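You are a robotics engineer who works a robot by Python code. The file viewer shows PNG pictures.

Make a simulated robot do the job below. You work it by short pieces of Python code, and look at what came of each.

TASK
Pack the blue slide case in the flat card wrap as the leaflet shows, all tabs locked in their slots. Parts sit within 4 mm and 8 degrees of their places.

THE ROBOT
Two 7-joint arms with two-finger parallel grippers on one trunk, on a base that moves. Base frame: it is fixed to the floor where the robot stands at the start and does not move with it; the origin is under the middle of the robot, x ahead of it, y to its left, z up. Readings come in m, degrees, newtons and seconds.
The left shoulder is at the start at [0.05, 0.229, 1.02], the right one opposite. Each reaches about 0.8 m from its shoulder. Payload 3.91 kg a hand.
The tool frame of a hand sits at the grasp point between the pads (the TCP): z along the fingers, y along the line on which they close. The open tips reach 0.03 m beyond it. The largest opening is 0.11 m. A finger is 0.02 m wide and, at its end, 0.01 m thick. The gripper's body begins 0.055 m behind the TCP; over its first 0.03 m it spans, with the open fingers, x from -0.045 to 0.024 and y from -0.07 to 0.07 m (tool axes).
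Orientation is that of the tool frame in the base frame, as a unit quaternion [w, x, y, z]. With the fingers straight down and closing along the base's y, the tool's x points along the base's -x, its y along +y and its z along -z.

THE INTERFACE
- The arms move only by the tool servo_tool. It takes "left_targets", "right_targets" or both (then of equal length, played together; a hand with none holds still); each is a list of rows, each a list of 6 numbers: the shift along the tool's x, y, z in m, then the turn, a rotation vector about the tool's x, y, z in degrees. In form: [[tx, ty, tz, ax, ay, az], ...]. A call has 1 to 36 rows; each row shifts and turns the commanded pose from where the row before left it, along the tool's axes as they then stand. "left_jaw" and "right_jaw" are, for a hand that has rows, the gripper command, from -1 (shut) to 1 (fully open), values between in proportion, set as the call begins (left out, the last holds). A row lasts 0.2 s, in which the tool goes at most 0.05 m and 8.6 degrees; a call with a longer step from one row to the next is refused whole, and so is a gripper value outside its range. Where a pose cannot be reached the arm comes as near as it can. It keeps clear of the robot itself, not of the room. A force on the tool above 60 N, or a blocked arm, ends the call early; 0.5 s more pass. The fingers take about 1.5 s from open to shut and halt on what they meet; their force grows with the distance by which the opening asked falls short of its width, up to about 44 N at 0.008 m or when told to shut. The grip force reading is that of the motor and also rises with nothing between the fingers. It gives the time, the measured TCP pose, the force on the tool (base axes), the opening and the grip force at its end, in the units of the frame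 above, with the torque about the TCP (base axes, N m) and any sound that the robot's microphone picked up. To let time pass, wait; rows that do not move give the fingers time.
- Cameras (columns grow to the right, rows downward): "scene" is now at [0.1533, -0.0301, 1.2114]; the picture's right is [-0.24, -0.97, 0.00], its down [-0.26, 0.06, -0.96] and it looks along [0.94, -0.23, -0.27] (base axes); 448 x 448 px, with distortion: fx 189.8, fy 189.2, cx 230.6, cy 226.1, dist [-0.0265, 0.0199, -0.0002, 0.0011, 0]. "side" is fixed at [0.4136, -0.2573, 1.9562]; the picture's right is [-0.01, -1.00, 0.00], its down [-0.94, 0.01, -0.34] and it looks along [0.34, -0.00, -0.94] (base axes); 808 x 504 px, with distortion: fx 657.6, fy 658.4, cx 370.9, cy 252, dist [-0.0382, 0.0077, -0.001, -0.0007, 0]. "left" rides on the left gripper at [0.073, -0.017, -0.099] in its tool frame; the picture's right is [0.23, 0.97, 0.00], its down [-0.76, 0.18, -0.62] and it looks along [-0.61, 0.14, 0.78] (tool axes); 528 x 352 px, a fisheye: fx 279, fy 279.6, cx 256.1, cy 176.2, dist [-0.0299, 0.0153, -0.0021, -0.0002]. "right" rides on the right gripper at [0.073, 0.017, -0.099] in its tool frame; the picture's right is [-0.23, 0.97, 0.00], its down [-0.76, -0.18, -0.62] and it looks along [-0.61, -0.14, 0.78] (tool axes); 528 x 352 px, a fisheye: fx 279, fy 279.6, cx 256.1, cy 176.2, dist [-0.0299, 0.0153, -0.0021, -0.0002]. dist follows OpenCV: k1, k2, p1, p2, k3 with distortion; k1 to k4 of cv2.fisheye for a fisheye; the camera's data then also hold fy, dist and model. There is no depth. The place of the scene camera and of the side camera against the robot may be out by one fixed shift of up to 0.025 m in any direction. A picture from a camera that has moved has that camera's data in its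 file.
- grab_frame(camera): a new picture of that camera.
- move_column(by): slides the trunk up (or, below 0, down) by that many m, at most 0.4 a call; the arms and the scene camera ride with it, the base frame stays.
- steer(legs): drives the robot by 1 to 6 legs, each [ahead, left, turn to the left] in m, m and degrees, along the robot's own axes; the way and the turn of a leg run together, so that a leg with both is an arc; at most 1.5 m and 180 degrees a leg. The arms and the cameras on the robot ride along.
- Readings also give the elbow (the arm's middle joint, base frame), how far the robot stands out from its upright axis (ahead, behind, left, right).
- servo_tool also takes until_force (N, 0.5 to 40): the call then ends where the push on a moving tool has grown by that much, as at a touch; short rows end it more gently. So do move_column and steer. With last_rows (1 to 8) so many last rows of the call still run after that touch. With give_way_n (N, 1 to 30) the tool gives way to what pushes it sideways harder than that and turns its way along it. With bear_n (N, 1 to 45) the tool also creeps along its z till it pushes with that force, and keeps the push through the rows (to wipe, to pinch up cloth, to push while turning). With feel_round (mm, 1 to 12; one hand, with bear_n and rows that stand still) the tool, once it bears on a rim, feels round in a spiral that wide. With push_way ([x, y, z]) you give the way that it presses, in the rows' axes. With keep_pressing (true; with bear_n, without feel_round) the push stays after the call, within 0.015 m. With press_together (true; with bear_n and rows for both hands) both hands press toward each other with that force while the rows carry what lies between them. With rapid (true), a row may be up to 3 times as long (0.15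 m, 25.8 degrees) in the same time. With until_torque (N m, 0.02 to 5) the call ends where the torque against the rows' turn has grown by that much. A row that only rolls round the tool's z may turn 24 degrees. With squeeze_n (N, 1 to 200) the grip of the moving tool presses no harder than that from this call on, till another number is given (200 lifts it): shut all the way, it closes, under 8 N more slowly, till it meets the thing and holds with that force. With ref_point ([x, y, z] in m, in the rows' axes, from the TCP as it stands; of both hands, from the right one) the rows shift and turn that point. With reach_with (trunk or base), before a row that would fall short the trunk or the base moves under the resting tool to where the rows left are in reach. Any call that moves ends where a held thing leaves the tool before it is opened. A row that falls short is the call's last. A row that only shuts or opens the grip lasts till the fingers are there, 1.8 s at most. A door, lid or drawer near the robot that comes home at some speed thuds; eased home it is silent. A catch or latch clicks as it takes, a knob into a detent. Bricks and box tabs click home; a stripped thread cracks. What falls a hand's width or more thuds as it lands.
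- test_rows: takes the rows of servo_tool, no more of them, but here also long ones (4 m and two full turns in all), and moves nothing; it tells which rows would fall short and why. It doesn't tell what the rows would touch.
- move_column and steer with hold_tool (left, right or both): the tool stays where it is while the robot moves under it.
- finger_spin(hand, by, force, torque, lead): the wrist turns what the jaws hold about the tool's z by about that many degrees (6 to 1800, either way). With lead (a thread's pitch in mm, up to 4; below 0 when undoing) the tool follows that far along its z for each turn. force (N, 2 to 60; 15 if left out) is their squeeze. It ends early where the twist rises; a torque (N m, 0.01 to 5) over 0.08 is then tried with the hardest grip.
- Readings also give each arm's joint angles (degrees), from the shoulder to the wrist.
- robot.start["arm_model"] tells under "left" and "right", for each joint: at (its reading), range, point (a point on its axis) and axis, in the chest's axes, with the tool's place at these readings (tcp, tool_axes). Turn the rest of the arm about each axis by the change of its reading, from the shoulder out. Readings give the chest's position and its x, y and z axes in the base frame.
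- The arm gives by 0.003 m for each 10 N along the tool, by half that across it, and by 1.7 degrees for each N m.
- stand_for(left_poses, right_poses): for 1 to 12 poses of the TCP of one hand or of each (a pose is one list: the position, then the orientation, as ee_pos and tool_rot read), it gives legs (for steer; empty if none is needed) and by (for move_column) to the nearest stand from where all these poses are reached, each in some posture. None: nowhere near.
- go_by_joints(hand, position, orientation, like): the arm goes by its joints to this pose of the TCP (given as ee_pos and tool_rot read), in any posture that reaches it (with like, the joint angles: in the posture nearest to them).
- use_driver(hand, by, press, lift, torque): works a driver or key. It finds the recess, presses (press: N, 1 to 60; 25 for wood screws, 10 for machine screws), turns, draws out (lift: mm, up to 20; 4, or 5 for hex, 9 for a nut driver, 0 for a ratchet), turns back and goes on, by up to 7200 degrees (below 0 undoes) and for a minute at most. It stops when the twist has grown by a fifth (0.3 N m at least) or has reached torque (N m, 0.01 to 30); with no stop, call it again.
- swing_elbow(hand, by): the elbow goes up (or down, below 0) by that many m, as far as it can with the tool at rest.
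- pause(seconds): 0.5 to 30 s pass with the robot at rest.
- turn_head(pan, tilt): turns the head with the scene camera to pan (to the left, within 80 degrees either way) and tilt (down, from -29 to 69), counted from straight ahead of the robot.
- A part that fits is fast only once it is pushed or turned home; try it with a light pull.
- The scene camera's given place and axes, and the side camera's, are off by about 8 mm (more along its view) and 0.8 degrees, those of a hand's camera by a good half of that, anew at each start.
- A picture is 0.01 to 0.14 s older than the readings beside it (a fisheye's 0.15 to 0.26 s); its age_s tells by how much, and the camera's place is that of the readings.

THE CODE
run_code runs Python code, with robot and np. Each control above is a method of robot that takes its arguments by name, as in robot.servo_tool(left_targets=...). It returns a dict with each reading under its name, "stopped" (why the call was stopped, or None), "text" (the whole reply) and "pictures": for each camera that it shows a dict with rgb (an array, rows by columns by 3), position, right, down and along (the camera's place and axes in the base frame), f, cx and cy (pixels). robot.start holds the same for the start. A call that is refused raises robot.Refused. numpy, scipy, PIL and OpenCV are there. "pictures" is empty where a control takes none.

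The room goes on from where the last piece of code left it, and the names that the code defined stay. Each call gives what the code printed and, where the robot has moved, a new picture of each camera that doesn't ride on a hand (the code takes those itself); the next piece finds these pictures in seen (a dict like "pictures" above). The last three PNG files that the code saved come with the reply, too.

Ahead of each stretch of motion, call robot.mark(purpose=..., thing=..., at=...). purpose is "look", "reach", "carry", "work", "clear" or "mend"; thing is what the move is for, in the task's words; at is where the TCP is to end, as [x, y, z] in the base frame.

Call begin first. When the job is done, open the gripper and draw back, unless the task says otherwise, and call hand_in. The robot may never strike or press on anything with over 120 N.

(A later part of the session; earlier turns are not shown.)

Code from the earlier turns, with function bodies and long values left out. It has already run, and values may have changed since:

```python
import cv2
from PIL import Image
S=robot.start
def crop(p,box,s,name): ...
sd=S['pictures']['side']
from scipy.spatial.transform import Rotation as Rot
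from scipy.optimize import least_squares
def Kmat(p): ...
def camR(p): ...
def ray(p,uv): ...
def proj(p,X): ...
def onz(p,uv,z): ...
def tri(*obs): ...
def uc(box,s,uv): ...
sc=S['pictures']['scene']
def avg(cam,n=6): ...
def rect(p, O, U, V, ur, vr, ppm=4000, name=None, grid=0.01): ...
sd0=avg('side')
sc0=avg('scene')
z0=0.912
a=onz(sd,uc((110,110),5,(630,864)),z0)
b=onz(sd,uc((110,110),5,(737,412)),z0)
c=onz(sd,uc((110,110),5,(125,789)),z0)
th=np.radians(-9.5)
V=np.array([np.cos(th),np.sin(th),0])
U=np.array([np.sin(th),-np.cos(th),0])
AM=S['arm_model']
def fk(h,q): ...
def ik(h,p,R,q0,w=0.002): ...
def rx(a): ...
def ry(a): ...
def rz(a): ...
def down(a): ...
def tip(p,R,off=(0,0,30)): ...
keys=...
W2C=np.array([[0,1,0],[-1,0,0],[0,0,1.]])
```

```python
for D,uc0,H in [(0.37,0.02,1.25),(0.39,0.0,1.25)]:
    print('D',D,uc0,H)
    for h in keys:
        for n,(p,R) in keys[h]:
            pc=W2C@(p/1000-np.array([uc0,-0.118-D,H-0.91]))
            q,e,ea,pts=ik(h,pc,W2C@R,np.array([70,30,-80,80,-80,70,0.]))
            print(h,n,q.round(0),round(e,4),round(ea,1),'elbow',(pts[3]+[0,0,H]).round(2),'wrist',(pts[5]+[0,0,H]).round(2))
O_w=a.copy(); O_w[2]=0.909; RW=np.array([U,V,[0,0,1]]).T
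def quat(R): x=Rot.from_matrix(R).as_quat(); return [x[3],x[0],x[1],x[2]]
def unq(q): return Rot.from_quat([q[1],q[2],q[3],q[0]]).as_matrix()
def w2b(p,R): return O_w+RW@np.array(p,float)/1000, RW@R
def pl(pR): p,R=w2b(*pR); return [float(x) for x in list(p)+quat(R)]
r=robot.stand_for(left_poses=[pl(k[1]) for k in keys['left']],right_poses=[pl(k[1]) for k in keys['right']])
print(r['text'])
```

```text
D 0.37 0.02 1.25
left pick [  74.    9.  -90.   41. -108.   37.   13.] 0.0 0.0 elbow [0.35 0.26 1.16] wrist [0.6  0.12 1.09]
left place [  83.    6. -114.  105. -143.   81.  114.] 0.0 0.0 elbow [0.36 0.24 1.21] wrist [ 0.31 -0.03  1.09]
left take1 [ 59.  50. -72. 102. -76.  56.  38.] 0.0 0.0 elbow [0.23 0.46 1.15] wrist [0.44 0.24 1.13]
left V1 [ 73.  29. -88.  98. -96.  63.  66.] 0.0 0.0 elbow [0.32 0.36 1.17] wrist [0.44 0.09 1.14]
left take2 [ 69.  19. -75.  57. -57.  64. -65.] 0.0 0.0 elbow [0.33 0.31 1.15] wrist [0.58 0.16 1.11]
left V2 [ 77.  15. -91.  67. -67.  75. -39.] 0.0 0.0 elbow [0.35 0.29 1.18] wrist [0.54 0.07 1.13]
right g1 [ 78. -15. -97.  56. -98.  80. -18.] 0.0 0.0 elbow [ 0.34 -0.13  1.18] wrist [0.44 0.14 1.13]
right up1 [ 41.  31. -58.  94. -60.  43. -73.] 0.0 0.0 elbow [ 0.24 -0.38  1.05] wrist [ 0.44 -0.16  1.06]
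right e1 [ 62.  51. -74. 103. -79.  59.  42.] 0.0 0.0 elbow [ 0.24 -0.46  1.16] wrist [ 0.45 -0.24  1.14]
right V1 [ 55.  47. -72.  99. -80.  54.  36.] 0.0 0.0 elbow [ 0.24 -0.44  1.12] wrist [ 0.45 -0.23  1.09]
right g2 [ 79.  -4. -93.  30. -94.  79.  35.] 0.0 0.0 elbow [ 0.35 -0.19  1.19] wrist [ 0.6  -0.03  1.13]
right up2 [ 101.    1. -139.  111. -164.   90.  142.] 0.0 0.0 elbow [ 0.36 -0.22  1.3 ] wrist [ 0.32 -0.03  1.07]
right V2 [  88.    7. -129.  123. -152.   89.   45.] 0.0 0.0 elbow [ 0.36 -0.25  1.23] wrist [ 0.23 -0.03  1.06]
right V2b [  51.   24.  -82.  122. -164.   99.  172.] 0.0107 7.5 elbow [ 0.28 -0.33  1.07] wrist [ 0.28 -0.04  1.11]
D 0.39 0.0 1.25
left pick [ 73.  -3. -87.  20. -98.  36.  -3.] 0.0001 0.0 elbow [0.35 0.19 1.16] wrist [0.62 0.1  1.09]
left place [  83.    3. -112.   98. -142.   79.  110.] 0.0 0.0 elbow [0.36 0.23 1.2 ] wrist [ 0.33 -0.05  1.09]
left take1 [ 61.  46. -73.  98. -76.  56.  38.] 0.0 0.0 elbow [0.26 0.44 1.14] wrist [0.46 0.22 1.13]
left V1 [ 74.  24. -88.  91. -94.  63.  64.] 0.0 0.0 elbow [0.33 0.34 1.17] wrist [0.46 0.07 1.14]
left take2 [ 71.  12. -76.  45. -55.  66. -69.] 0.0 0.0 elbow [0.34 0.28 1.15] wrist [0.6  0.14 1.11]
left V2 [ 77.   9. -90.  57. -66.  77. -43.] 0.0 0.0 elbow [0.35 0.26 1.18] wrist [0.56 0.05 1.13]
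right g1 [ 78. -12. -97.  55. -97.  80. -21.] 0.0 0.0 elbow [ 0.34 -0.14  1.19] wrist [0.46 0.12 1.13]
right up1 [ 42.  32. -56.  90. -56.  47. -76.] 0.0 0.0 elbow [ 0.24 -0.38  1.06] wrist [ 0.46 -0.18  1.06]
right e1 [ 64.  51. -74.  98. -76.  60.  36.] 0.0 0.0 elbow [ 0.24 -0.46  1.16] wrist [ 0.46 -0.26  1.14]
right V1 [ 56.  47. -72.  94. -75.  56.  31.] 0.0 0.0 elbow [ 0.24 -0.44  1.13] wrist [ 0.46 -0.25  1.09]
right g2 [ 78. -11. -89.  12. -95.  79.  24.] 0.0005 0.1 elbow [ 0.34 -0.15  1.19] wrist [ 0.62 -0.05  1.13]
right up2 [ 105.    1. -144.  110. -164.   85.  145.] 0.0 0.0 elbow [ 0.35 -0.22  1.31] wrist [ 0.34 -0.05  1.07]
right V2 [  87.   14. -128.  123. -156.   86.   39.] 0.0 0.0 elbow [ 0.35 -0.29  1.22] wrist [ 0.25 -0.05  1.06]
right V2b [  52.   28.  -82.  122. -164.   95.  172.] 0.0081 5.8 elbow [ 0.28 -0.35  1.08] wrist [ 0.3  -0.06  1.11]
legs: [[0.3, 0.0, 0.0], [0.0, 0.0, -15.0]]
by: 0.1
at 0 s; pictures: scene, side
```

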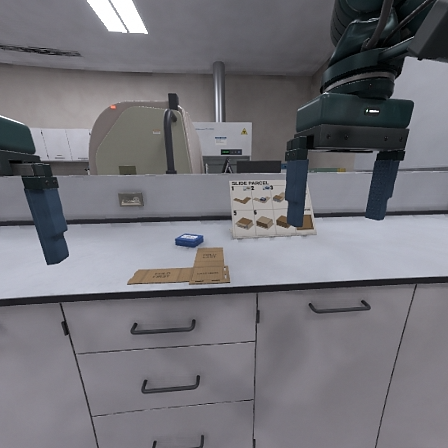

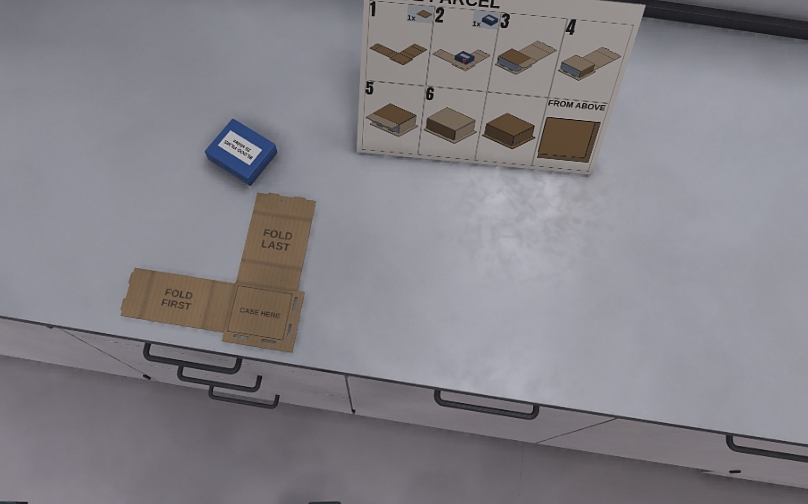

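```python
robot.mark(purpose="look",thing="card wrap",at=[0.3842,0.1635,1.1407])
r=robot.turn_head(pan=0,tilt=52)
robot.mark(purpose="reach",thing="blue slide case",at=[0.3842,0.1635,1.3407])
r=robot.move_column(by=0.2); print(r['text'])
sc1=avg('scene'); crop(sc1,(0,0,448,448),2,'sc.png')
```

```text
clock: 4.5
left_ee_pos: [0.3826, 0.1648, 1.341]
left_tool_rot: [0.001, -0.001, 1.0, 0.0]
left_ft_force: [-1.3, -0.3, 1.3]
left_torque: [0.0, -0.01, -0.02]
left_finger_gap: 0.1101
left_grasp_force: 0.0
left_joint angles: [130.9, 36.0, -86.9, 90.0, -54.3, 115.1, -116.8]
left_elbow: [0.2475, 0.3956, 1.3921]
right_ee_pos: [0.3576, -0.2124, 1.3651]
right_tool_rot: [0.0, 0.0, 1.0, 0.0]
right_ft_force: [-0.4, 0.9, 0.5]
right_torque: [0.0, 0.02, 0.02]
right_finger_gap: 0.1101
right_grasp_force: 0.0
right_joint angles: [144.7, 42.2, -100.3, 91.1, -47.4, 115.1, -125.0]
right_elbow: [0.1932, -0.4247, 1.4161]
trunk travel left (down, up): [-0.44, 0.063]
robot x, y, heading: [-0.0031, -0.0025, -0.1]
stands out: [0.429, 0.295, 0.458, 0.49]
chest position: [-0.0006, 0.0009, 1.2199]
chest axes: [[1.0, 0.0, -0.0001], [0.0, 1.0, 0.0], [0.0001, 0.0, 1.0]]
head pan, tilt: [0.0, 52.0]
at 4 s; pictures: scene, side, sc.png
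```

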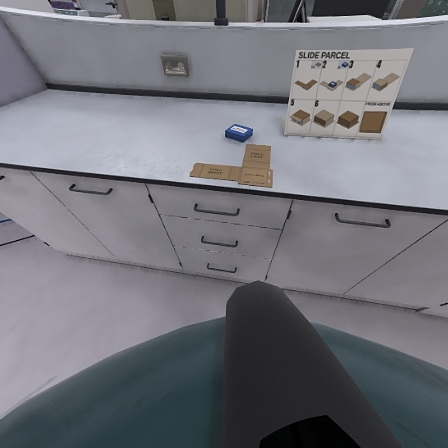

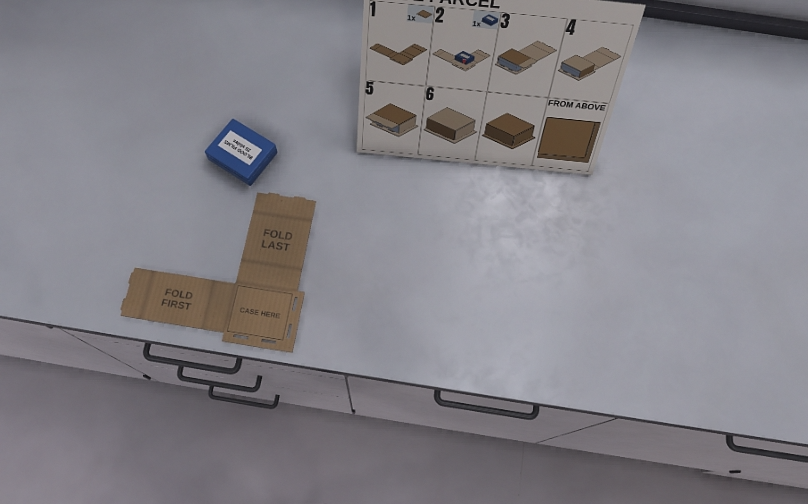

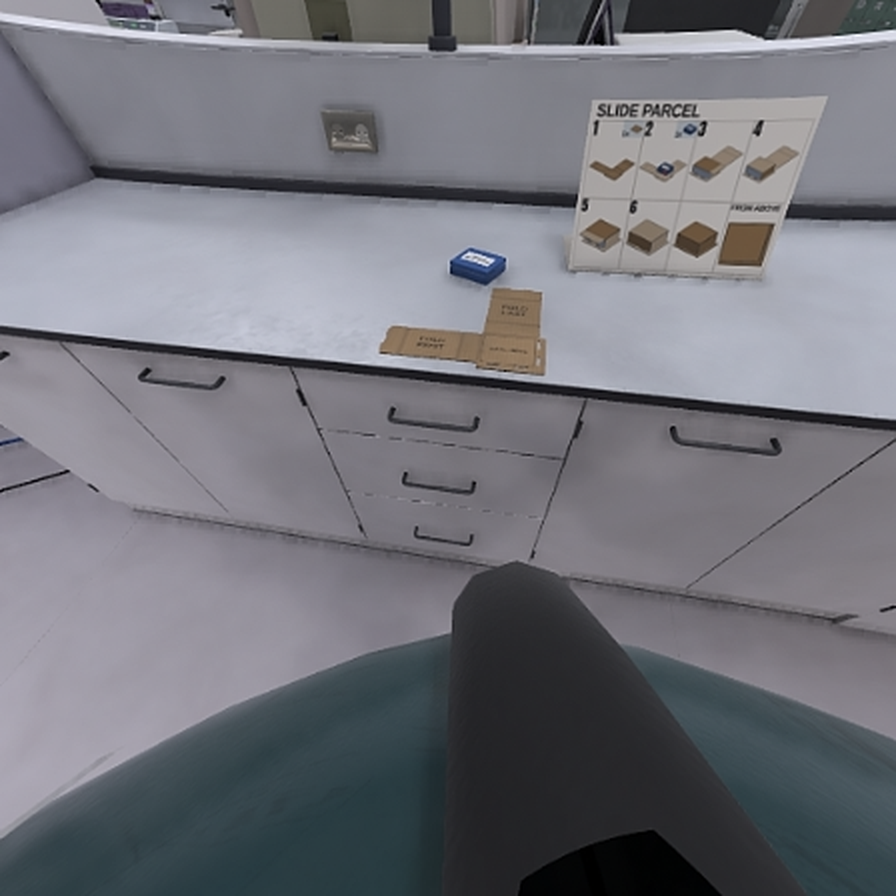

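```python
L0,R0=S['pictures']['left'],S['pictures']['right']
ol=(L0,uc((0,0),2,(128,328))); orr=(R0,uc((0,0),2,(667,373)))
print(tri(ol,orr)); print(onz(*ol,0.912),onz(*orr,0.912))
print(tri((sc,uc((110,160),6,(720,732))),(sc1,uc((0,0),2,(546,375)))), sc1['position'])
# drawer handle, right end
print(tri((L0,uc((0,0),2,(333,190))),(R0,uc((0,0),2,(688,190)))))
X,_=tri((L0,uc((0,0),2,(333,190))),(R0,uc((0,0),2,(688,190)))); print(RW.T@(X-O_w))
X,_=tri(ol,orr); print(RW.T@(X-O_w))
print(O_w+RW@[0.02,-0.118-0.365,0])
```

```text
(array([ 0.6209, -0.1351,  0.9025]), [0.0018, 0.0018])
[ 0.6144 -0.1281  0.912 ] [ 0.6097 -0.1369  0.912 ]
(array([ 0.6508, -0.1491,  0.8915]), [0.0014, 0.0014]) [ 0.1264 -0.0001  1.3378]
(array([ 0.6101, -0.024 ,  0.5693]), [0.0073, 0.0073])
[ 0.0094 -0.1259 -0.3397]
[ 0.1171 -0.0969 -0.0065]
[0.2561 0.0244 0.909 ]
at 4 s; pictures: none, as the robot has not moved
```

```python
robot.mark(purpose="reach",thing="blue slide case",at=[0.66,0.124,1.341])
r=robot.steer(legs=[[0.253,0.045,-9.5]]); print(r['text']); last=r
l1=avg('left'); r1=avg('right'); sc2=avg('scene')
crop(l1,(0,0,528,352),2,'l.png');crop(r1,(0,0,528,352),2,'r.png');crop(sc2,(0,0,448,448),2,'sc.png')
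```

```text
clock: 6.7
left_ee_pos: [0.6699, 0.1212, 1.3424]
left_tool_rot: [0.001, 0.083, 0.997, -0.001]
left_ft_force: [0.2, -0.1, -0.3]
left_torque: [-0.03, 0.03, 0.02]
left_finger_gap: 0.1101
left_grasp_force: 0.2
left_joint angles: [130.9, 35.9, -86.9, 89.9, -54.3, 115.1, -116.8]
left_elbow: [0.5736, 0.3681, 1.3905]
right_ee_pos: [0.5822, -0.2476, 1.3669]
right_tool_rot: [0.0, 0.084, 0.996, 0.0]
right_ft_force: [-0.1, 0.3, -0.6]
right_torque: [0.0, 0.05, 0.0]
right_finger_gap: 0.1101
right_grasp_force: 0.0
right_joint angles: [144.7, 42.2, -100.3, 91.0, -47.4, 115.2, -125.0]
right_elbow: [0.3858, -0.4247, 1.416]
trunk travel left (down, up): [-0.44, 0.063]
robot x, y, heading: [0.2701, 0.0194, -9.9]
stands out: [0.429, 0.295, 0.458, 0.49]
chest position: [0.2648, 0.0227, 1.2202]
chest axes: [[0.9861, -0.1662, -0.0004], [0.1662, 0.9861, -0.0002], [0.0004, 0.0001, 1.0]]
head pan, tilt: [0.0, 52.0]
at 7 s; pictures: scene, side, l.png, r.png, sc.png
```

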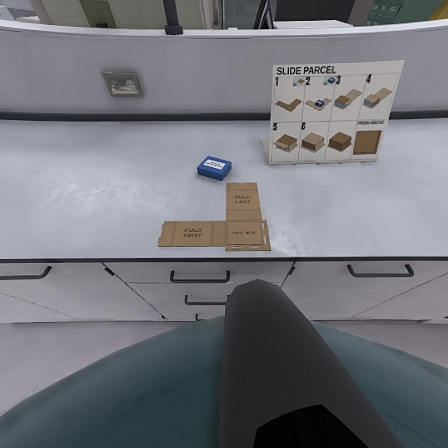

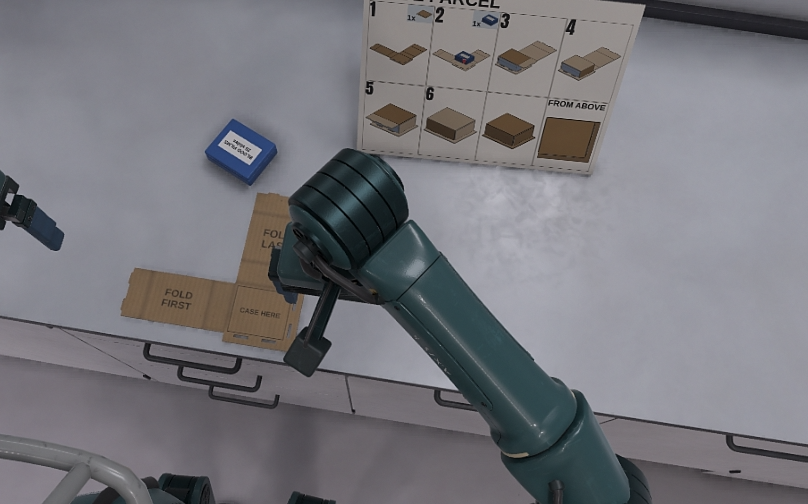

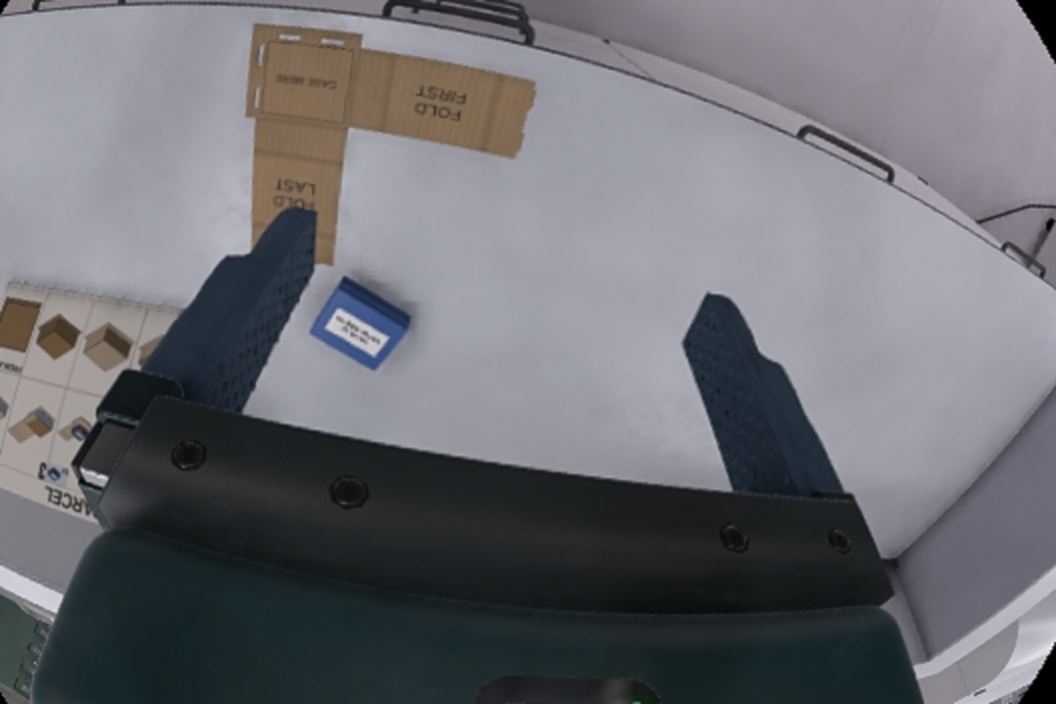

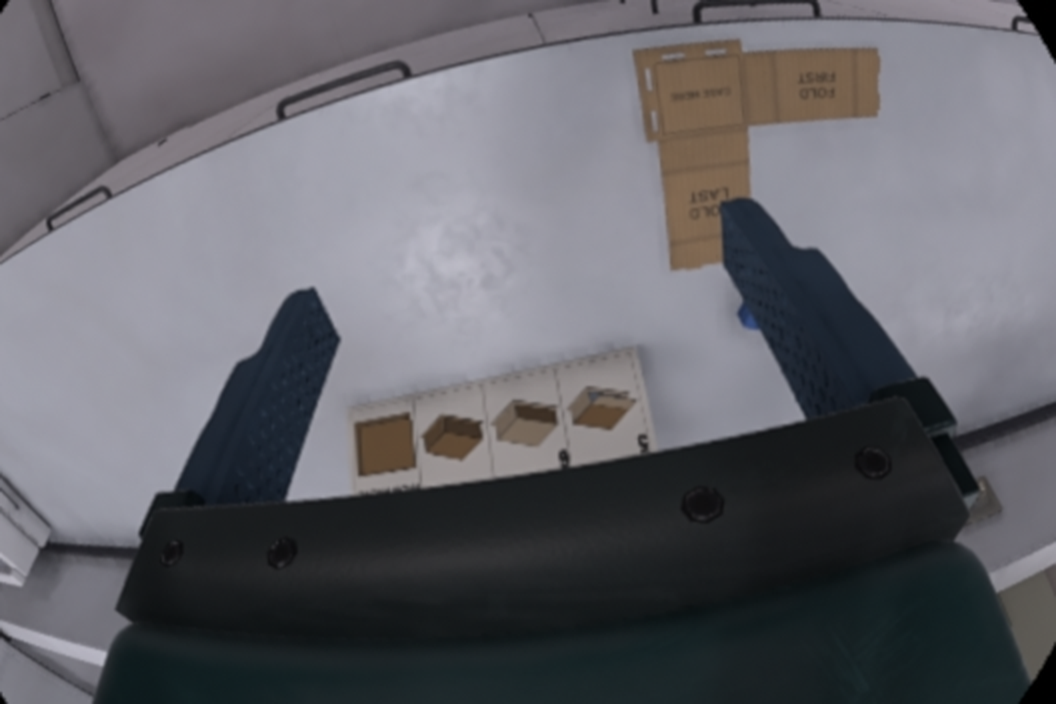

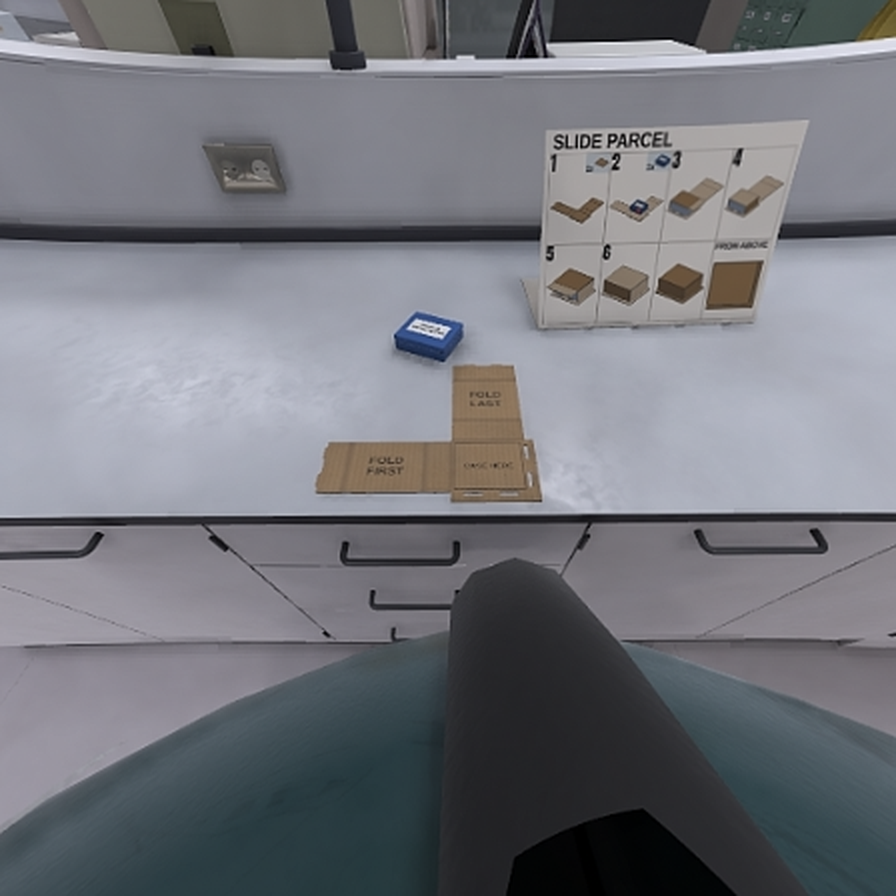

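```python
from scipy.ndimage import map_coordinates, gaussian_filter1d
# parameters (mm, deg)
P=dict(wx=735.8,wy=-35.6,zt=906.,wth=-9.5,t=3.,bu1=116.,bv0=-99.,bu0=-1.,bv1=1.5,av0=-85.,av1=-1.,au=-175.,cu0=0.,cu1=104.,cv=166.5,
       kx=970.,ky=-35.,kth=-34.5,kl=94.,kw=78.,kh=32.)
sig=dict(wx=50,wy=50,zt=50,wth=5,t=.3,bu1=3,bv0=3,bu0=2,bv1=2,av0=3,av1=.01,au=4,cu0=.01,cu1=3,cv=4,kx=50,ky=50,kth=10,kl=3,kw=3,kh=3)
for c,(sp,sr) in dict(left=(3,.4),right=(3,.4),side=(15,.8),scene=(15,.8)).items():
    for i in range(6): P[c+str(i)]=0.; sig[c+str(i)]=sp if i<3 else sr
P0=dict(P)
def fix(p,c,P_=None,j=None):
    P_=P_ or P; q=dict(p); R=camR(p); u_,_,vt=np.linalg.svd(R); R=u_@vt
    d=np.array([P_[c+str(i)] for i in range(6)])
    if j is not None: d=d+np.array([P_.get(f'n{j}_{i}',0) for i in range(6)])
    q['position']=np.array(p['position'])+R@d[:3]/1000; R=R@Rot.from_rotvec(d[3:],degrees=True).as_matrix()
    q['right'],q['down'],q['along']=R.T; return q
def wframe(P_=None):
    P_=P_ or P; return np.array([P_['wx'],P_['wy'],P_['zt']])/1000, rz(P_['wth']-90)
def wrap_edges(P_,cam):
    g=P_; O,R=wframe(g)
    E=[((g['bu0'],g['bv0']),(g['bu1'],g['bv0'])),((g['bu1'],g['bv0']),(g['bu1'],g['bv1'])),((g['cu1'],5),(g['cu1'],g['cv'])),
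       ((g['cu1'],g['cv']),(86,g['cv'])),((63,g['cv']),(41,g['cv'])),((18,g['cv']),(g['cu0'],g['cv'])),((g['cu0'],g['cv']),(g['cu0'],2)),((-3,g['av1']),(g['au'],g['av1'])),
       ((g['au'],-32),(g['au'],-54)),((g['au'],g['av0']),(-4,g['av0'])),((g['bu0'],-87),(g['bu0'],g['bv0'])),((g['bu1'],g['bv1']),(106,g['bv1']))]
    out=[]
    for a_,b_ in E:
        A=O+R@np.array([*a_,0])/1000;B=O+R@np.array([*b_,0])/1000; d=B-A; n=np.array([d[1],-d[0],0]); n/=np.linalg.norm(n)
        z=0 if n@(cam-A)>0 else g['t']/1000
        out.append((A+[0,0,z],B+[0,0,z],n))
    return out
def box_edges(C,R,hs,cam):
    out=[]
    for k in range(3):
        i,j=(k+1)%3,(k+2)%3
        for si in(-1,1):
            for sj in(-1,1):
                M=C+R[:,i]*si*hs[i]+R[:,j]*sj*hs[j]; vi=si*R[:,i]@(cam-M)>0; vj=sj*R[:,j]@(cam-M)>0
                out.append((M-R[:,k]*hs[k],M+R[:,k]*hs[k],(si*R[:,i]+sj*R[:,j])/1.414 if vi!=vj else None))
    return out
def case_edges(g,cam): return box_edges(np.array([g['kx'],g['ky'],g['zt']+g['kh']/2])/1000,rz(g['kth']-90),np.array([g['kl'],g['kw'],g['kh']])/2000,cam)
EF={'wrap':wrap_edges,'case':case_edges}
def cls(c):
    r_,g_,b_=c; s=r_+g_+b_+1e-6
    if (r_-b_)/s>0.07: return 'wrap'
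    if (b_-r_)/s>0.15 and (b_-g_)>1.15*(g_-r_): return 'case'
    if abs(b_-r_)/s<0.07 and s>240: return 'bg'
    return 'x'
def find(p,kind,edges,win=5,outs=('bg',)):
    im=p['rgb'].astype(float); H_,W_=im.shape[:2]; obs=[]
    for ei,(A,B,n) in enumerate(edges):
        if n is None: continue
        Lp=np.linalg.norm(np.diff(proj(p,[A,B]),axis=0)); 
        if Lp<6: continue
        N=int(min(14,max(1,Lp//6))); m=min(.5,3.5/Lp+.03)
        for s in (np.linspace(m,1-m,N) if N>1 else [.5]):
            X=A+(B-A)*s
            if (X-p['position'])@p['along']<0.01: continue
            q,q2,q3=proj(p,[X,X+(B-A)*.01,X+n*.001]); tg=(q2-q)/np.linalg.norm(q2-q); nn=np.array([tg[1],-tg[0]]); nn*=np.sign(nn@(q3-q))
            ts=np.arange(-win-4,win+4.01,.25); pts=q+ts[:,None]*nn
            if pts.min()<1 or pts[:,0].max()>W_-2 or pts[:,1].max()>H_-2: continue
            col=np.mean([np.stack([map_coordinates(im[...,k],[pts[:,1]+o*tg[1],pts[:,0]+o*tg[0]],order=1) for k in range(3)],1) for o in(-1.5,-.5,.5,1.5)],0)
            f=col@([.1,.4,.5] if kind=='wrap' else [.6,.4,0]); gr=gaussian_filter1d(f,2.5,order=1); i=16+np.argmax(gr[16:-16])
            if i==16 or i==len(ts)-17: continue
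            if cls(col[i-12])!=kind or cls(col[i+12]) not in outs: continue
            dd=(gr[i-1]-gr[i+1])/(2*(gr[i-1]-2*gr[i]+gr[i+1])-1e-9)
            obs.append((ei,s,q+(ts[i]+.25*dd)*nn,nn))
    return obs
views=[('side',sd0,('wrap','case')),('scene',sc2,('wrap','case')),('scene',sc1,('wrap','case')),('scene',sc0,('wrap','case')),('left',l1,('wrap','case')),('right',r1,('wrap',)),('left',L0,('wrap',)),('right',R0,('wrap',))]
extra=[]
def bundle(win=5,show=True):
    OB=[]
    for j,(c,p,kinds) in enumerate(views):
        for i in range(6):
            k=f'n{j}_{i}'
            if k not in P: P[k]=0.;P0[k]=0.;sig[k]=.6 if i<3 else .08
        q=fix(p,c,P,j)
        for kind in kinds:
            o=find(q,kind,EF[kind](P,q['position']),win)
            if o: OB.append((j,kind,np.array([x[0] for x in o]),np.array([x[1] for x in o]),np.array([x[2] for x in o]),np.array([x[3] for x in o])))
    ks=list(P)
    def res(x,rep=False):
        g=dict(zip(ks,x)); out=[]
        for j,kind,ei,s,q,nn in OB:
            c,p,_=views[j]; pp=fix(p,c,g,j); E=EF[kind](g,pp['position']); A=np.array([e[0] for e in E])[ei];B=np.array([e[1] for e in E])[ei]
            d=((proj(pp,A+(B-A)*s[:,None])-q)*nn).sum(1)
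            if rep: print(j,c,kind,len(d),'med',np.median(abs(d)).round(2),'mean',d.mean().round(2))
            d=d/.5; out.append(np.sign(d)*np.sqrt(np.log1p(d*d)))
        for e in extra: out.append(e(g))
        out.append(np.array([(g[k]-P0[k])/sig[k] for k in ks])); return np.concatenate(out)
    r_=least_squares(res,[P[k] for k in ks],x_scale=[min(sig[k],2) for k in ks],max_nfev=15); P.update(zip(ks,r_.x))
    if show:
        res(r_.x,True); sdv=np.sqrt(np.diag(np.linalg.inv(r_.jac.T@r_.jac)))
        print(' '.join(f'{k}={P[k]:.1f}({s_:.1f})' for k,s_ in zip(ks,sdv) if k[0]!='n'))
import time;t0=time.time()
bundle(8,False);bundle(5,False);bundle(3);print(time.time()-t0)
```

```text
0 side wrap 85 med 0.1 mean -0.03
0 side case 31 med 0.06 mean -0.04
1 scene wrap 45 med 0.09 mean -0.13
1 scene case 12 med 0.17 mean 0.1
2 scene wrap 27 med 0.06 mean -0.01
2 scene case 8 med 0.06 mean 0.0
3 scene wrap 31 med 0.15 mean 0.15
3 scene case 8 med 0.27 mean -0.08
4 left wrap 66 med 0.07 mean 0.05
4 left case 22 med 0.16 mean 0.04
5 right wrap 54 med 0.06 mean 0.04
6 left wrap 18 med 0.06 mean -0.0
7 right wrap 15 med 0.1 mean -0.01
wx=739.2(2.5) wy=-42.5(2.8) zt=902.1(2.2) wth=-9.9(0.2) t=2.9(0.3) bu1=116.0(0.5) bv0=-99.4(0.4) bu0=-0.4(0.7) bv1=3.0(0.9) av0=-85.0(0.3) av1=-1.0(0.0) au=-174.1(0.8) cu0=-0.0(0.0) cu1=103.9(0.4) cv=166.7(0.8) kx=976.1(3.0) ky=-41.9(3.2) kth=-34.6(0.4) kl=94.7(0.6) kw=79.8(0.6) kh=29.9(0.9) left0=0.7(2.6) left1=0.4(2.5) left2=-8.3(1.8) left3=0.4(0.2) left4=0.1(0.2) left5=-0.3(0.2) right0=-2.2(2.4) right1=1.8(2.5) right2=-2.4(2.1) right3=-0.2(0.3) right4=-0.1(0.2) right5=-0.1(0.2) side0=2.7(7.6) side1=1.7(7.3) side2=10.7(4.0) side3=0.1(0.4) side4=0.2(0.4) side5=0.2(0.2) scene0=-3.6(3.9) scene1=4.8(3.3) scene2=15.5(2.2) scene3=-0.2(0.2) scene4=0.4(0.3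) scene5=0.6(0.2)
12.323232650756836
at 7 s; pictures: none, as the robot has not moved
```

```python
CM={}
for h,s in(('left',-1),('right',1)):
    al=np.array([-0.073,-0.017*s,0.099-0.003]);al/=np.linalg.norm(al)
    p=S['pictures'][h]; Rt=unq(S[h+'_tool_rot']); print(h,Rt.T@camR(p),Rt.T@(p['position']-S[h+'_ee_pos']))
    p={'left':l1,'right':r1}[h]; Rt=unq(last[h+'_tool_rot']); print(Rt.T@camR(p),Rt.T@(p['position']-last[h+'_ee_pos']))
    for rr in(S,last):
        a_,b_,_=fk(h,rr[h+'_joint angles']); print('fk',np.array(rr['chest position'])+np.array(rr['chest axes']).T@a_-rr[h+'_ee_pos'])
def multi(items,name):
    ims=[]
    for p,box,s in items:
        im=Image.fromarray(p['rgb'] if isinstance(p,dict) else p).crop(box); ims.append(im.resize((int(im.width*s),int(im.height*s)),Image.BICUBIC))
    out=Image.new('RGB',(sum(i.width for i in ims),max(i.height for i in ims))); x=0
    for i in ims: out.paste(i,(x,0)); x+=i.width
    out.save(name)
def gam(p,g=.6): return (255*(p['rgb']/255.)**g).astype(np.uint8)
multi([(gam(l1),(100,90,180,170),9),(gam(l1),(330,135,410,215),9)],'l.png')
multi([(gam(r1),(105,135,185,215),9),(gam(r1),(345,85,425,165),9)],'r.png')
```

```text
left [[ 0.2286 -0.7607 -0.6074]
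 [ 0.9735  0.1795  0.1414]
 [ 0.0015 -0.6236  0.7817]] [ 0.0753 -0.0166 -0.0992]
[[ 0.227  -0.7618 -0.6067]
 [ 0.9739  0.1772  0.142 ]
 [-0.0007 -0.6232  0.7822]] [ 0.0729 -0.0177 -0.0986]
fk [-0.0013  0.      0.0012]
fk [-0.0001 -0.0005 -0.0013]
right [[-0.2281 -0.7605 -0.608 ]
 [ 0.9737 -0.1779 -0.1427]
 [ 0.0003 -0.6245  0.7811]] [ 0.0743  0.0166 -0.0984]
[[-0.2263 -0.7614 -0.6075]
 [ 0.9741 -0.177  -0.1409]
 [-0.0001 -0.6237  0.7817]] [ 0.0726  0.0174 -0.0978]
fk [ 0.0002 -0.0009 -0.0003]
fk [ 0.0001  0.0001 -0.0008]
at 7 s; pictures: l.png, r.png
```

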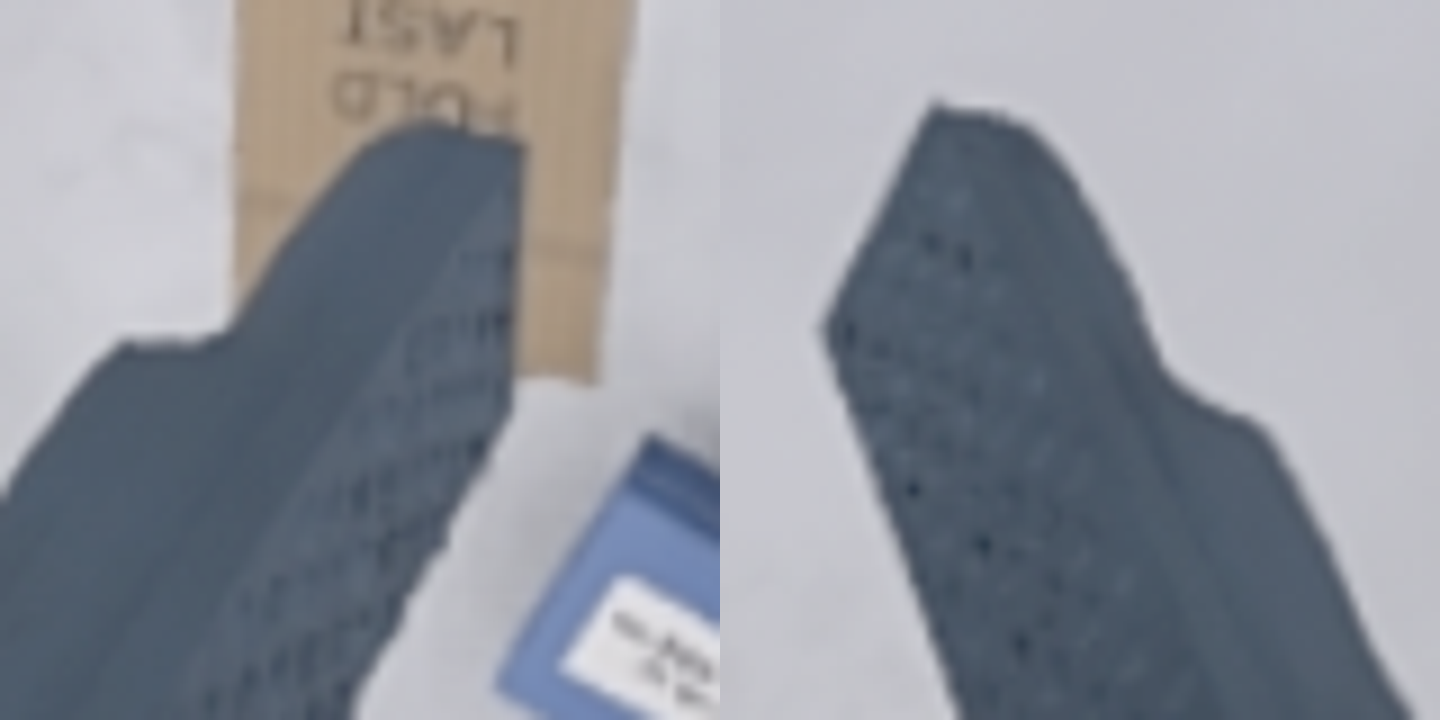

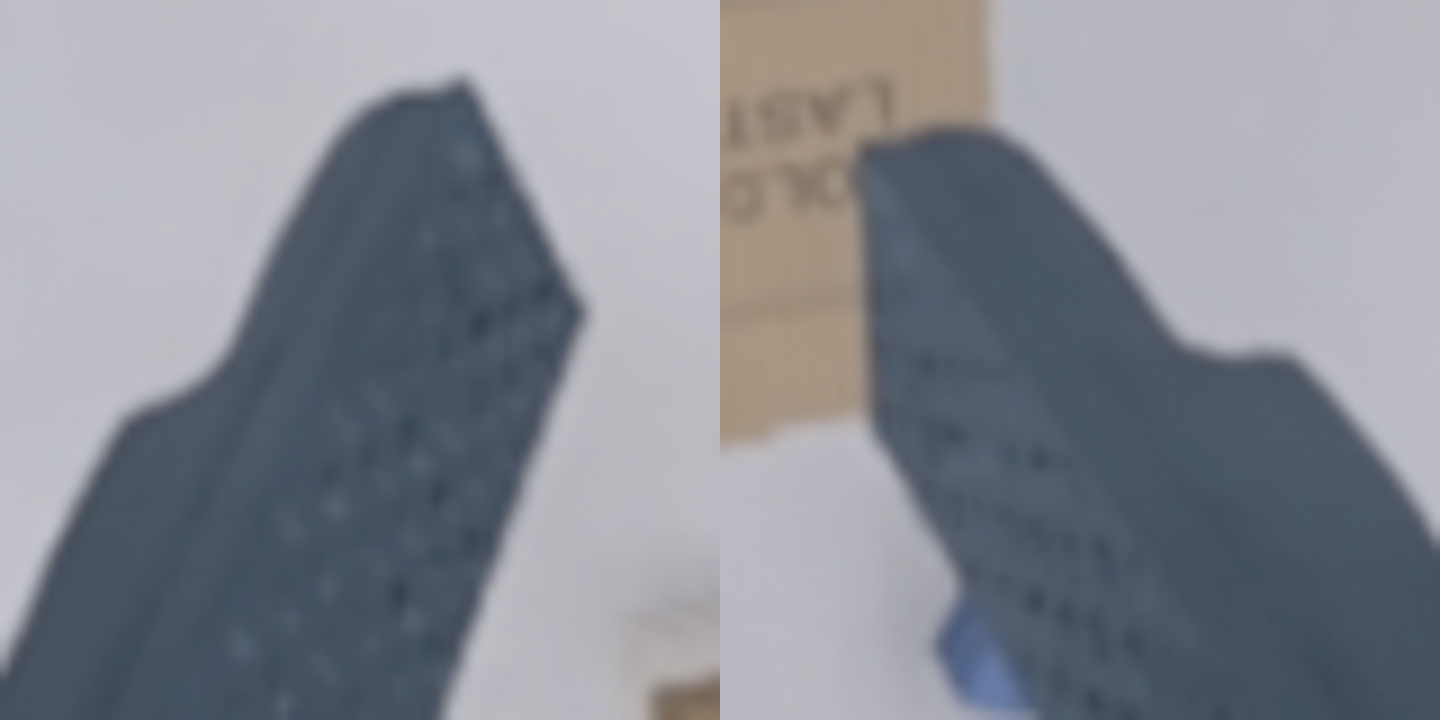

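```python
def mount(h):
    s=1 if h=='left' else -1
    R=np.array([[0.2277*s,0.9737,0],[-0.761,0.178*s,-0.6237],[-0.6073,0.142*s,0.7817]]).T; u_,_,vt=np.linalg.svd(R); R=u_@vt
    q=dict(S['pictures'][h]); q['position']=np.array([0.073,-0.0171*s,-0.099]); q['right'],q['down'],q['along']=R.T; return q
MT={h:mount(h) for h in('left','right')}
FT={'left':[uc((100,90),9,(526,146)),uc((100,90),9,(512,412)),uc((330,135),9,(936-720,97)),uc((330,135),9,(821-720,328))],
    'right':[uc((105,135),9,(468,72)),uc((105,135),9,(589,314)),uc((345,85),9,(856-720,146)),uc((345,85),9,(869-720,426))]}
for k,v,s_ in(('fw',10.5,1.),('fz',30.,.4)): P[k]=P0[k]=v; sig[k]=s_
def ftres(g):
    X=np.array([[g['fw'],-55.05,g['fz']],[-g['fw'],-55.05,g['fz']],[g['fw'],55.05,g['fz']],[-g['fw'],55.05,g['fz']]])/1000
    return np.concatenate([(proj(fix(MT[h],h,g),X)-FT[h]).ravel()/.35 for h in FT])
extra[:]=[ftres]; bundle(3); print(ftres(P)*.35)
O_w,RW=wframe()
def b2w(p,R): return RW.T@(np.array(p)-O_w)*1000, RW.T@R
def tcp_from_pic(p,h):
    R=camR(p); u_,_,vt=np.linalg.svd(R); R=u_@vt; Rt=R@camR(MT[h]).T; return p['position']-Rt@MT[h]['position'],Rt
def meas(h,r=None):
    r=r or last; return b2w(r[h+'_ee_pos'],unq(r[h+'_tool_rot']))
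def measfk(h,r=None):
    r=r or last; a_,b_,_=fk(h,r[h+'_joint angles']); C=np.array(r['chest axes']).T; return b2w(np.array(r['chest position'])+C@a_,C@b_)
for h,p in(('left',l1),('right',r1)): print(h,b2w(*tcp_from_pic(p,h))[0],meas(h)[0],measfk(h)[0])
print([robot.grab_frame(camera='left')['pictures']['left']['position'] for _ in range(3)])
kc=RW.T@(np.array([P['kx'],P['ky'],P['zt']])/1000-O_w)*1000; kyaw=P['kth']-P['wth']; print(kc,kyaw)
```

```text
0 side wrap 85 med 0.08 mean -0.03
0 side case 31 med 0.06 mean -0.04
1 scene wrap 45 med 0.13 mean -0.21
1 scene case 12 med 0.23 mean 0.09
2 scene wrap 28 med 0.09 mean -0.04
2 scene case 8 med 0.07 mean -0.03
3 scene wrap 31 med 0.2 mean 0.2
3 scene case 8 med 0.39 mean -0.12
4 left wrap 66 med 0.07 mean 0.04
4 left case 22 med 0.15 mean 0.06
5 right wrap 54 med 0.09 mean 0.08
6 left wrap 18 med 0.08 mean -0.03
7 right wrap 15 med 0.11 mean -0.04
wx=739.9(1.6) wy=-42.4(1.2) zt=897.1(1.4) wth=-10.1(0.1) t=2.9(0.3) bu1=115.9(0.4) bv0=-99.2(0.4) bu0=-0.4(0.7) bv1=3.0(0.9) av0=-84.8(0.3) av1=-1.0(0.0) au=-173.9(0.8) cu0=-0.0(0.0) cu1=103.8(0.4) cv=166.2(0.7) kx=976.1(2.2) ky=-42.6(1.5) kth=-34.9(0.4) kl=94.5(0.6) kw=79.6(0.6) kh=29.7(0.9) left0=-0.2(0.5) left1=-0.2(0.6) left2=-2.5(0.4) left3=0.5(0.2) left4=0.1(0.2) left5=0.0(0.1) right0=-0.5(0.5) right1=-0.9(0.6) right2=3.5(0.4) right3=-0.1(0.2) right4=-0.2(0.2) right5=0.1(0.1) side0=3.5(7.4) side1=1.9(7.1) side2=18.0(3.4) side3=-0.0(0.4) side4=0.2(0.4) side5=0.4(0.2) scene0=-5.5(3.2) scene1=5.8(2.5) scene2=17.8(2.2) scene3=-0.4(0.2) scene4=0.5(0.3) scene5=0.7(0.1) fw=9.4(0.1) fz=29.7(0.4)
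[ 0.1071 -0.5199  0.0695  0.1443 -0.3151  0.285   0.069   0.1362  0.2585  0.2407 -0.1407 -0.2663  0.0082 -0.1555 -0.0772  0.1472]
left [-148.1079  -97.6238  444.8976] [-148.7234  -97.6612  445.3272] [-148.2418  -97.6684  444.0313]
right [ 229.343  -118.7917  468.6219] [ 229.7498 -119.1731  469.8272] [ 229.6396 -119.0457  469.0199]
[array([0.5949, 0.116 , 1.4409]), array([0.5949, 0.116 , 1.4409]), array([0.5949, 0.116 , 1.4409])]
[-41.2815 232.5736   0.    ] -24.747960732760667
at 7 s; pictures: none, as the robot has not moved
```

```python
from scipy.spatial.transform import Slerp
def cur(h):
    p=robot.grab_frame(camera=h)['pictures'][h]; return b2w(*tcp_from_pic(p,h))
def ease(n,k=1.):
    s=np.arange(1,n+1)/n; return (1-k)*s+k*(.5-.5*np.cos(np.pi*s))
def blend(a,b,s):
    return a[0]*(1-s)+np.array(b[0])*s, a[1]@Rot.from_rotvec(Rot.from_matrix(a[1].T@b[1]).as_rotvec()*s).as_matrix()
def bez(W,s):
    W=list(W)
    while len(W)>1: W=[blend(W[i],W[i+1],s) for i in range(len(W)-1)]
    return W[0]
def path(W,n,k=.7): return [W[0]]+[bez(W,s) for s in ease(n,k)]
def rows(ps):
    return [[float(x) for x in np.r_[a[1].T@(np.array(b[0])-a[0])/1000,Rot.from_matrix(a[1].T@b[1]).as_rotvec(degrees=True)]] for a,b in zip(ps[:-1],ps[1:])]
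def args(L,R):
    k={}
    if L is not None: k['left_targets']=rows(L)
    if R is not None: k['right_targets']=rows(R)
    return k
def test(L=None,R=None):
    k=args(L,R)
    for n,v in k.items(): v=np.array(v); print(n,len(v),'max step',np.linalg.norm(v[:,:3],axis=1).max().round(4),np.linalg.norm(v[:,3:],axis=1).max().round(1))
    print(robot.test_rows(**k)['text'])
def rep(r,hs=('left','right')):
    print('t',r['clock'],'stopped',r['stopped'])
    for h in hs:
        print(' ',h,'tcp',cur(h)[0].round(1),'F',(RW.T@r[h+'_ft_force']).round(1),'T',(RW.T@r[h+'_torque']).round(2),'gap',r[h+'_finger_gap'],'grip',r[h+'_grasp_force'],'q',r[h+'_joint angles'])
    for ln in r['text'].split('\n'):
        if ln.split(':')[0] not in S: print('  >>',ln)
def go(L=None,R=None,**kw):
    global last
    last=robot.servo_tool(**args(L,R),**kw); rep(last); return last
def mark(purpose,thing,pose): robot.mark(purpose=purpose,thing=thing,at=[float(x) for x in w2b(*pose)[0].round(4)])
TILT=35
Rg=rz(kyaw)@rx(TILT)@down(90)
g_case=tip((kc[0],kc[1],19),Rg,(0,0,20))
pre=(g_case[0]+np.array([0,0,45])-Rg[:,2]*25,Rg)
c=cur('left'); mid=blend(c,pre,.6); mid=(mid[0]+[0,0,30],mid[1])
Lp=path([c,mid,pre],30,.5); test(Lp)
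print([np.degrees(np.arctan2(p[1][1,0],p[1][0,0])).round(0) for p in Lp[::3]])
pl_=tip((51,-43,22),rx(TILT)@down(90),(0,0,20))
test([c,Lp[10],Lp[20],pre,g_case,pre,(pl_[0]+[0,0,30],pl_[1]),pl_])
```

```text
left_targets 30 max step 0.0203 6.8
every row is in reach
[np.float64(-89.0), np.float64(-79.0), np.float64(-64.0), np.float64(-47.0), np.float64(-28.0), np.float64(-9.0), np.float64(10.0), np.float64(28.0), np.float64(43.0), np.float64(56.0), np.float64(65.0)]
left_targets 7 max step 0.2849 64.9
every row is in reach
at 7 s; pictures: scene, side
```

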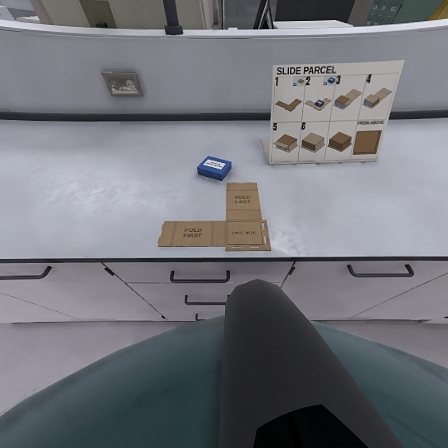

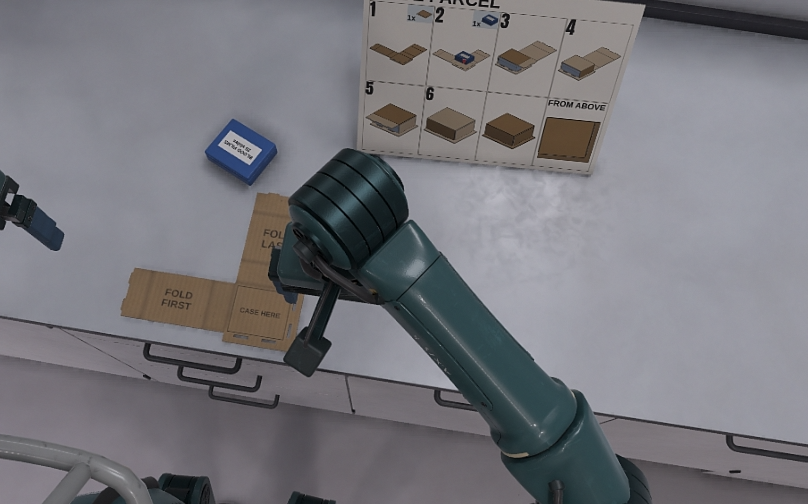

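```python
mark("reach","blue slide case",g_case)
Lp=path([c,mid,pre],26,.5)
go(Lp); print(pre[0],last['chest position'],last['left_elbow'])
l2=avg('left'); crop(l2,(0,0,528,352),2,'l.png')
views.append(('left',l2,('wrap','case'))); bundle(7,False); bundle(3)
```

```text
t 12.3 stopped None
  left tcp [-49.2 210.1 100.6] F [-0.8 -0.6 -0.4] T [ 0.   -0.01 -0.03] gap 0.1101 grip 0.0 q [97.2, 11.4, -121.3, 56.1, -78.9, 36.3, 21.0]
  right tcp [ 229.5 -118.7  468.7] F [0.3 0.5 0.9] T [-0.01 -0.01  0.01] gap 0.1101 grip 0.0 q [144.7, 42.2, -100.3, 91.0, -47.4, 115.2, -125.0]
  >> left joints allow a turn about the tool's z of: [190.0, -160.0]
[-52.0866 209.1331 100.8618] [0.2649, 0.0226, 1.2203] [0.6608, 0.2343, 1.2499]
0 side wrap 85 med 0.1 mean -0.06
0 side case 32 med 0.06 mean -0.0
1 scene wrap 44 med 0.16 mean -0.26
1 scene case 11 med 0.23 mean 0.08
2 scene wrap 27 med 0.1 mean -0.04
2 scene case 8 med 0.05 mean -0.03
3 scene wrap 31 med 0.16 mean 0.18
3 scene case 8 med 0.41 mean -0.13
4 left wrap 66 med 0.08 mean 0.05
4 left case 22 med 0.17 mean 0.04
5 right wrap 55 med 0.11 mean 0.09
6 left wrap 18 med 0.07 mean -0.02
7 right wrap 15 med 0.06 mean -0.02
8 left wrap 7 med 0.16 mean 0.19
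8 left case 38 med 0.06 mean -0.01
wx=743.8(0.6) wy=-43.6(0.6) zt=896.5(0.9) wth=-10.2(0.1) t=2.9(0.3) bu1=116.2(0.4) bv0=-99.6(0.4) bu0=-0.4(0.7) bv1=3.1(0.9) av0=-85.1(0.3) av1=-1.0(0.0) au=-174.2(0.7) cu0=-0.0(0.0) cu1=104.1(0.3) cv=167.5(0.6) kx=981.8(0.7) ky=-44.1(0.6) kth=-34.6(0.2) kl=95.0(0.5) kw=80.3(0.5) kh=29.9(0.9) left0=-0.2(0.3) left1=-1.2(0.4) left2=-2.7(0.4) left3=0.1(0.1) left4=0.1(0.1) left5=-0.0(0.1) right0=-0.2(0.4) right1=-1.7(0.5) right2=3.3(0.4) right3=-0.5(0.1) right4=-0.3(0.1) right5=0.1(0.1) side0=-2.0(7.3) side1=4.2(6.9) side2=13.3(3.0) side3=0.3(0.3) side4=0.6(0.4) side5=0.4(0.2) scene0=-6.0(3.2) scene1=3.9(2.3) scene2=17.7(2.2) scene3=-0.4(0.2) scene4=0.6(0.3) scene5=0.6(0.1) fw=9.4(0.1) fz=29.5(0.4)
at 12 s; pictures: scene, side, l.png
```

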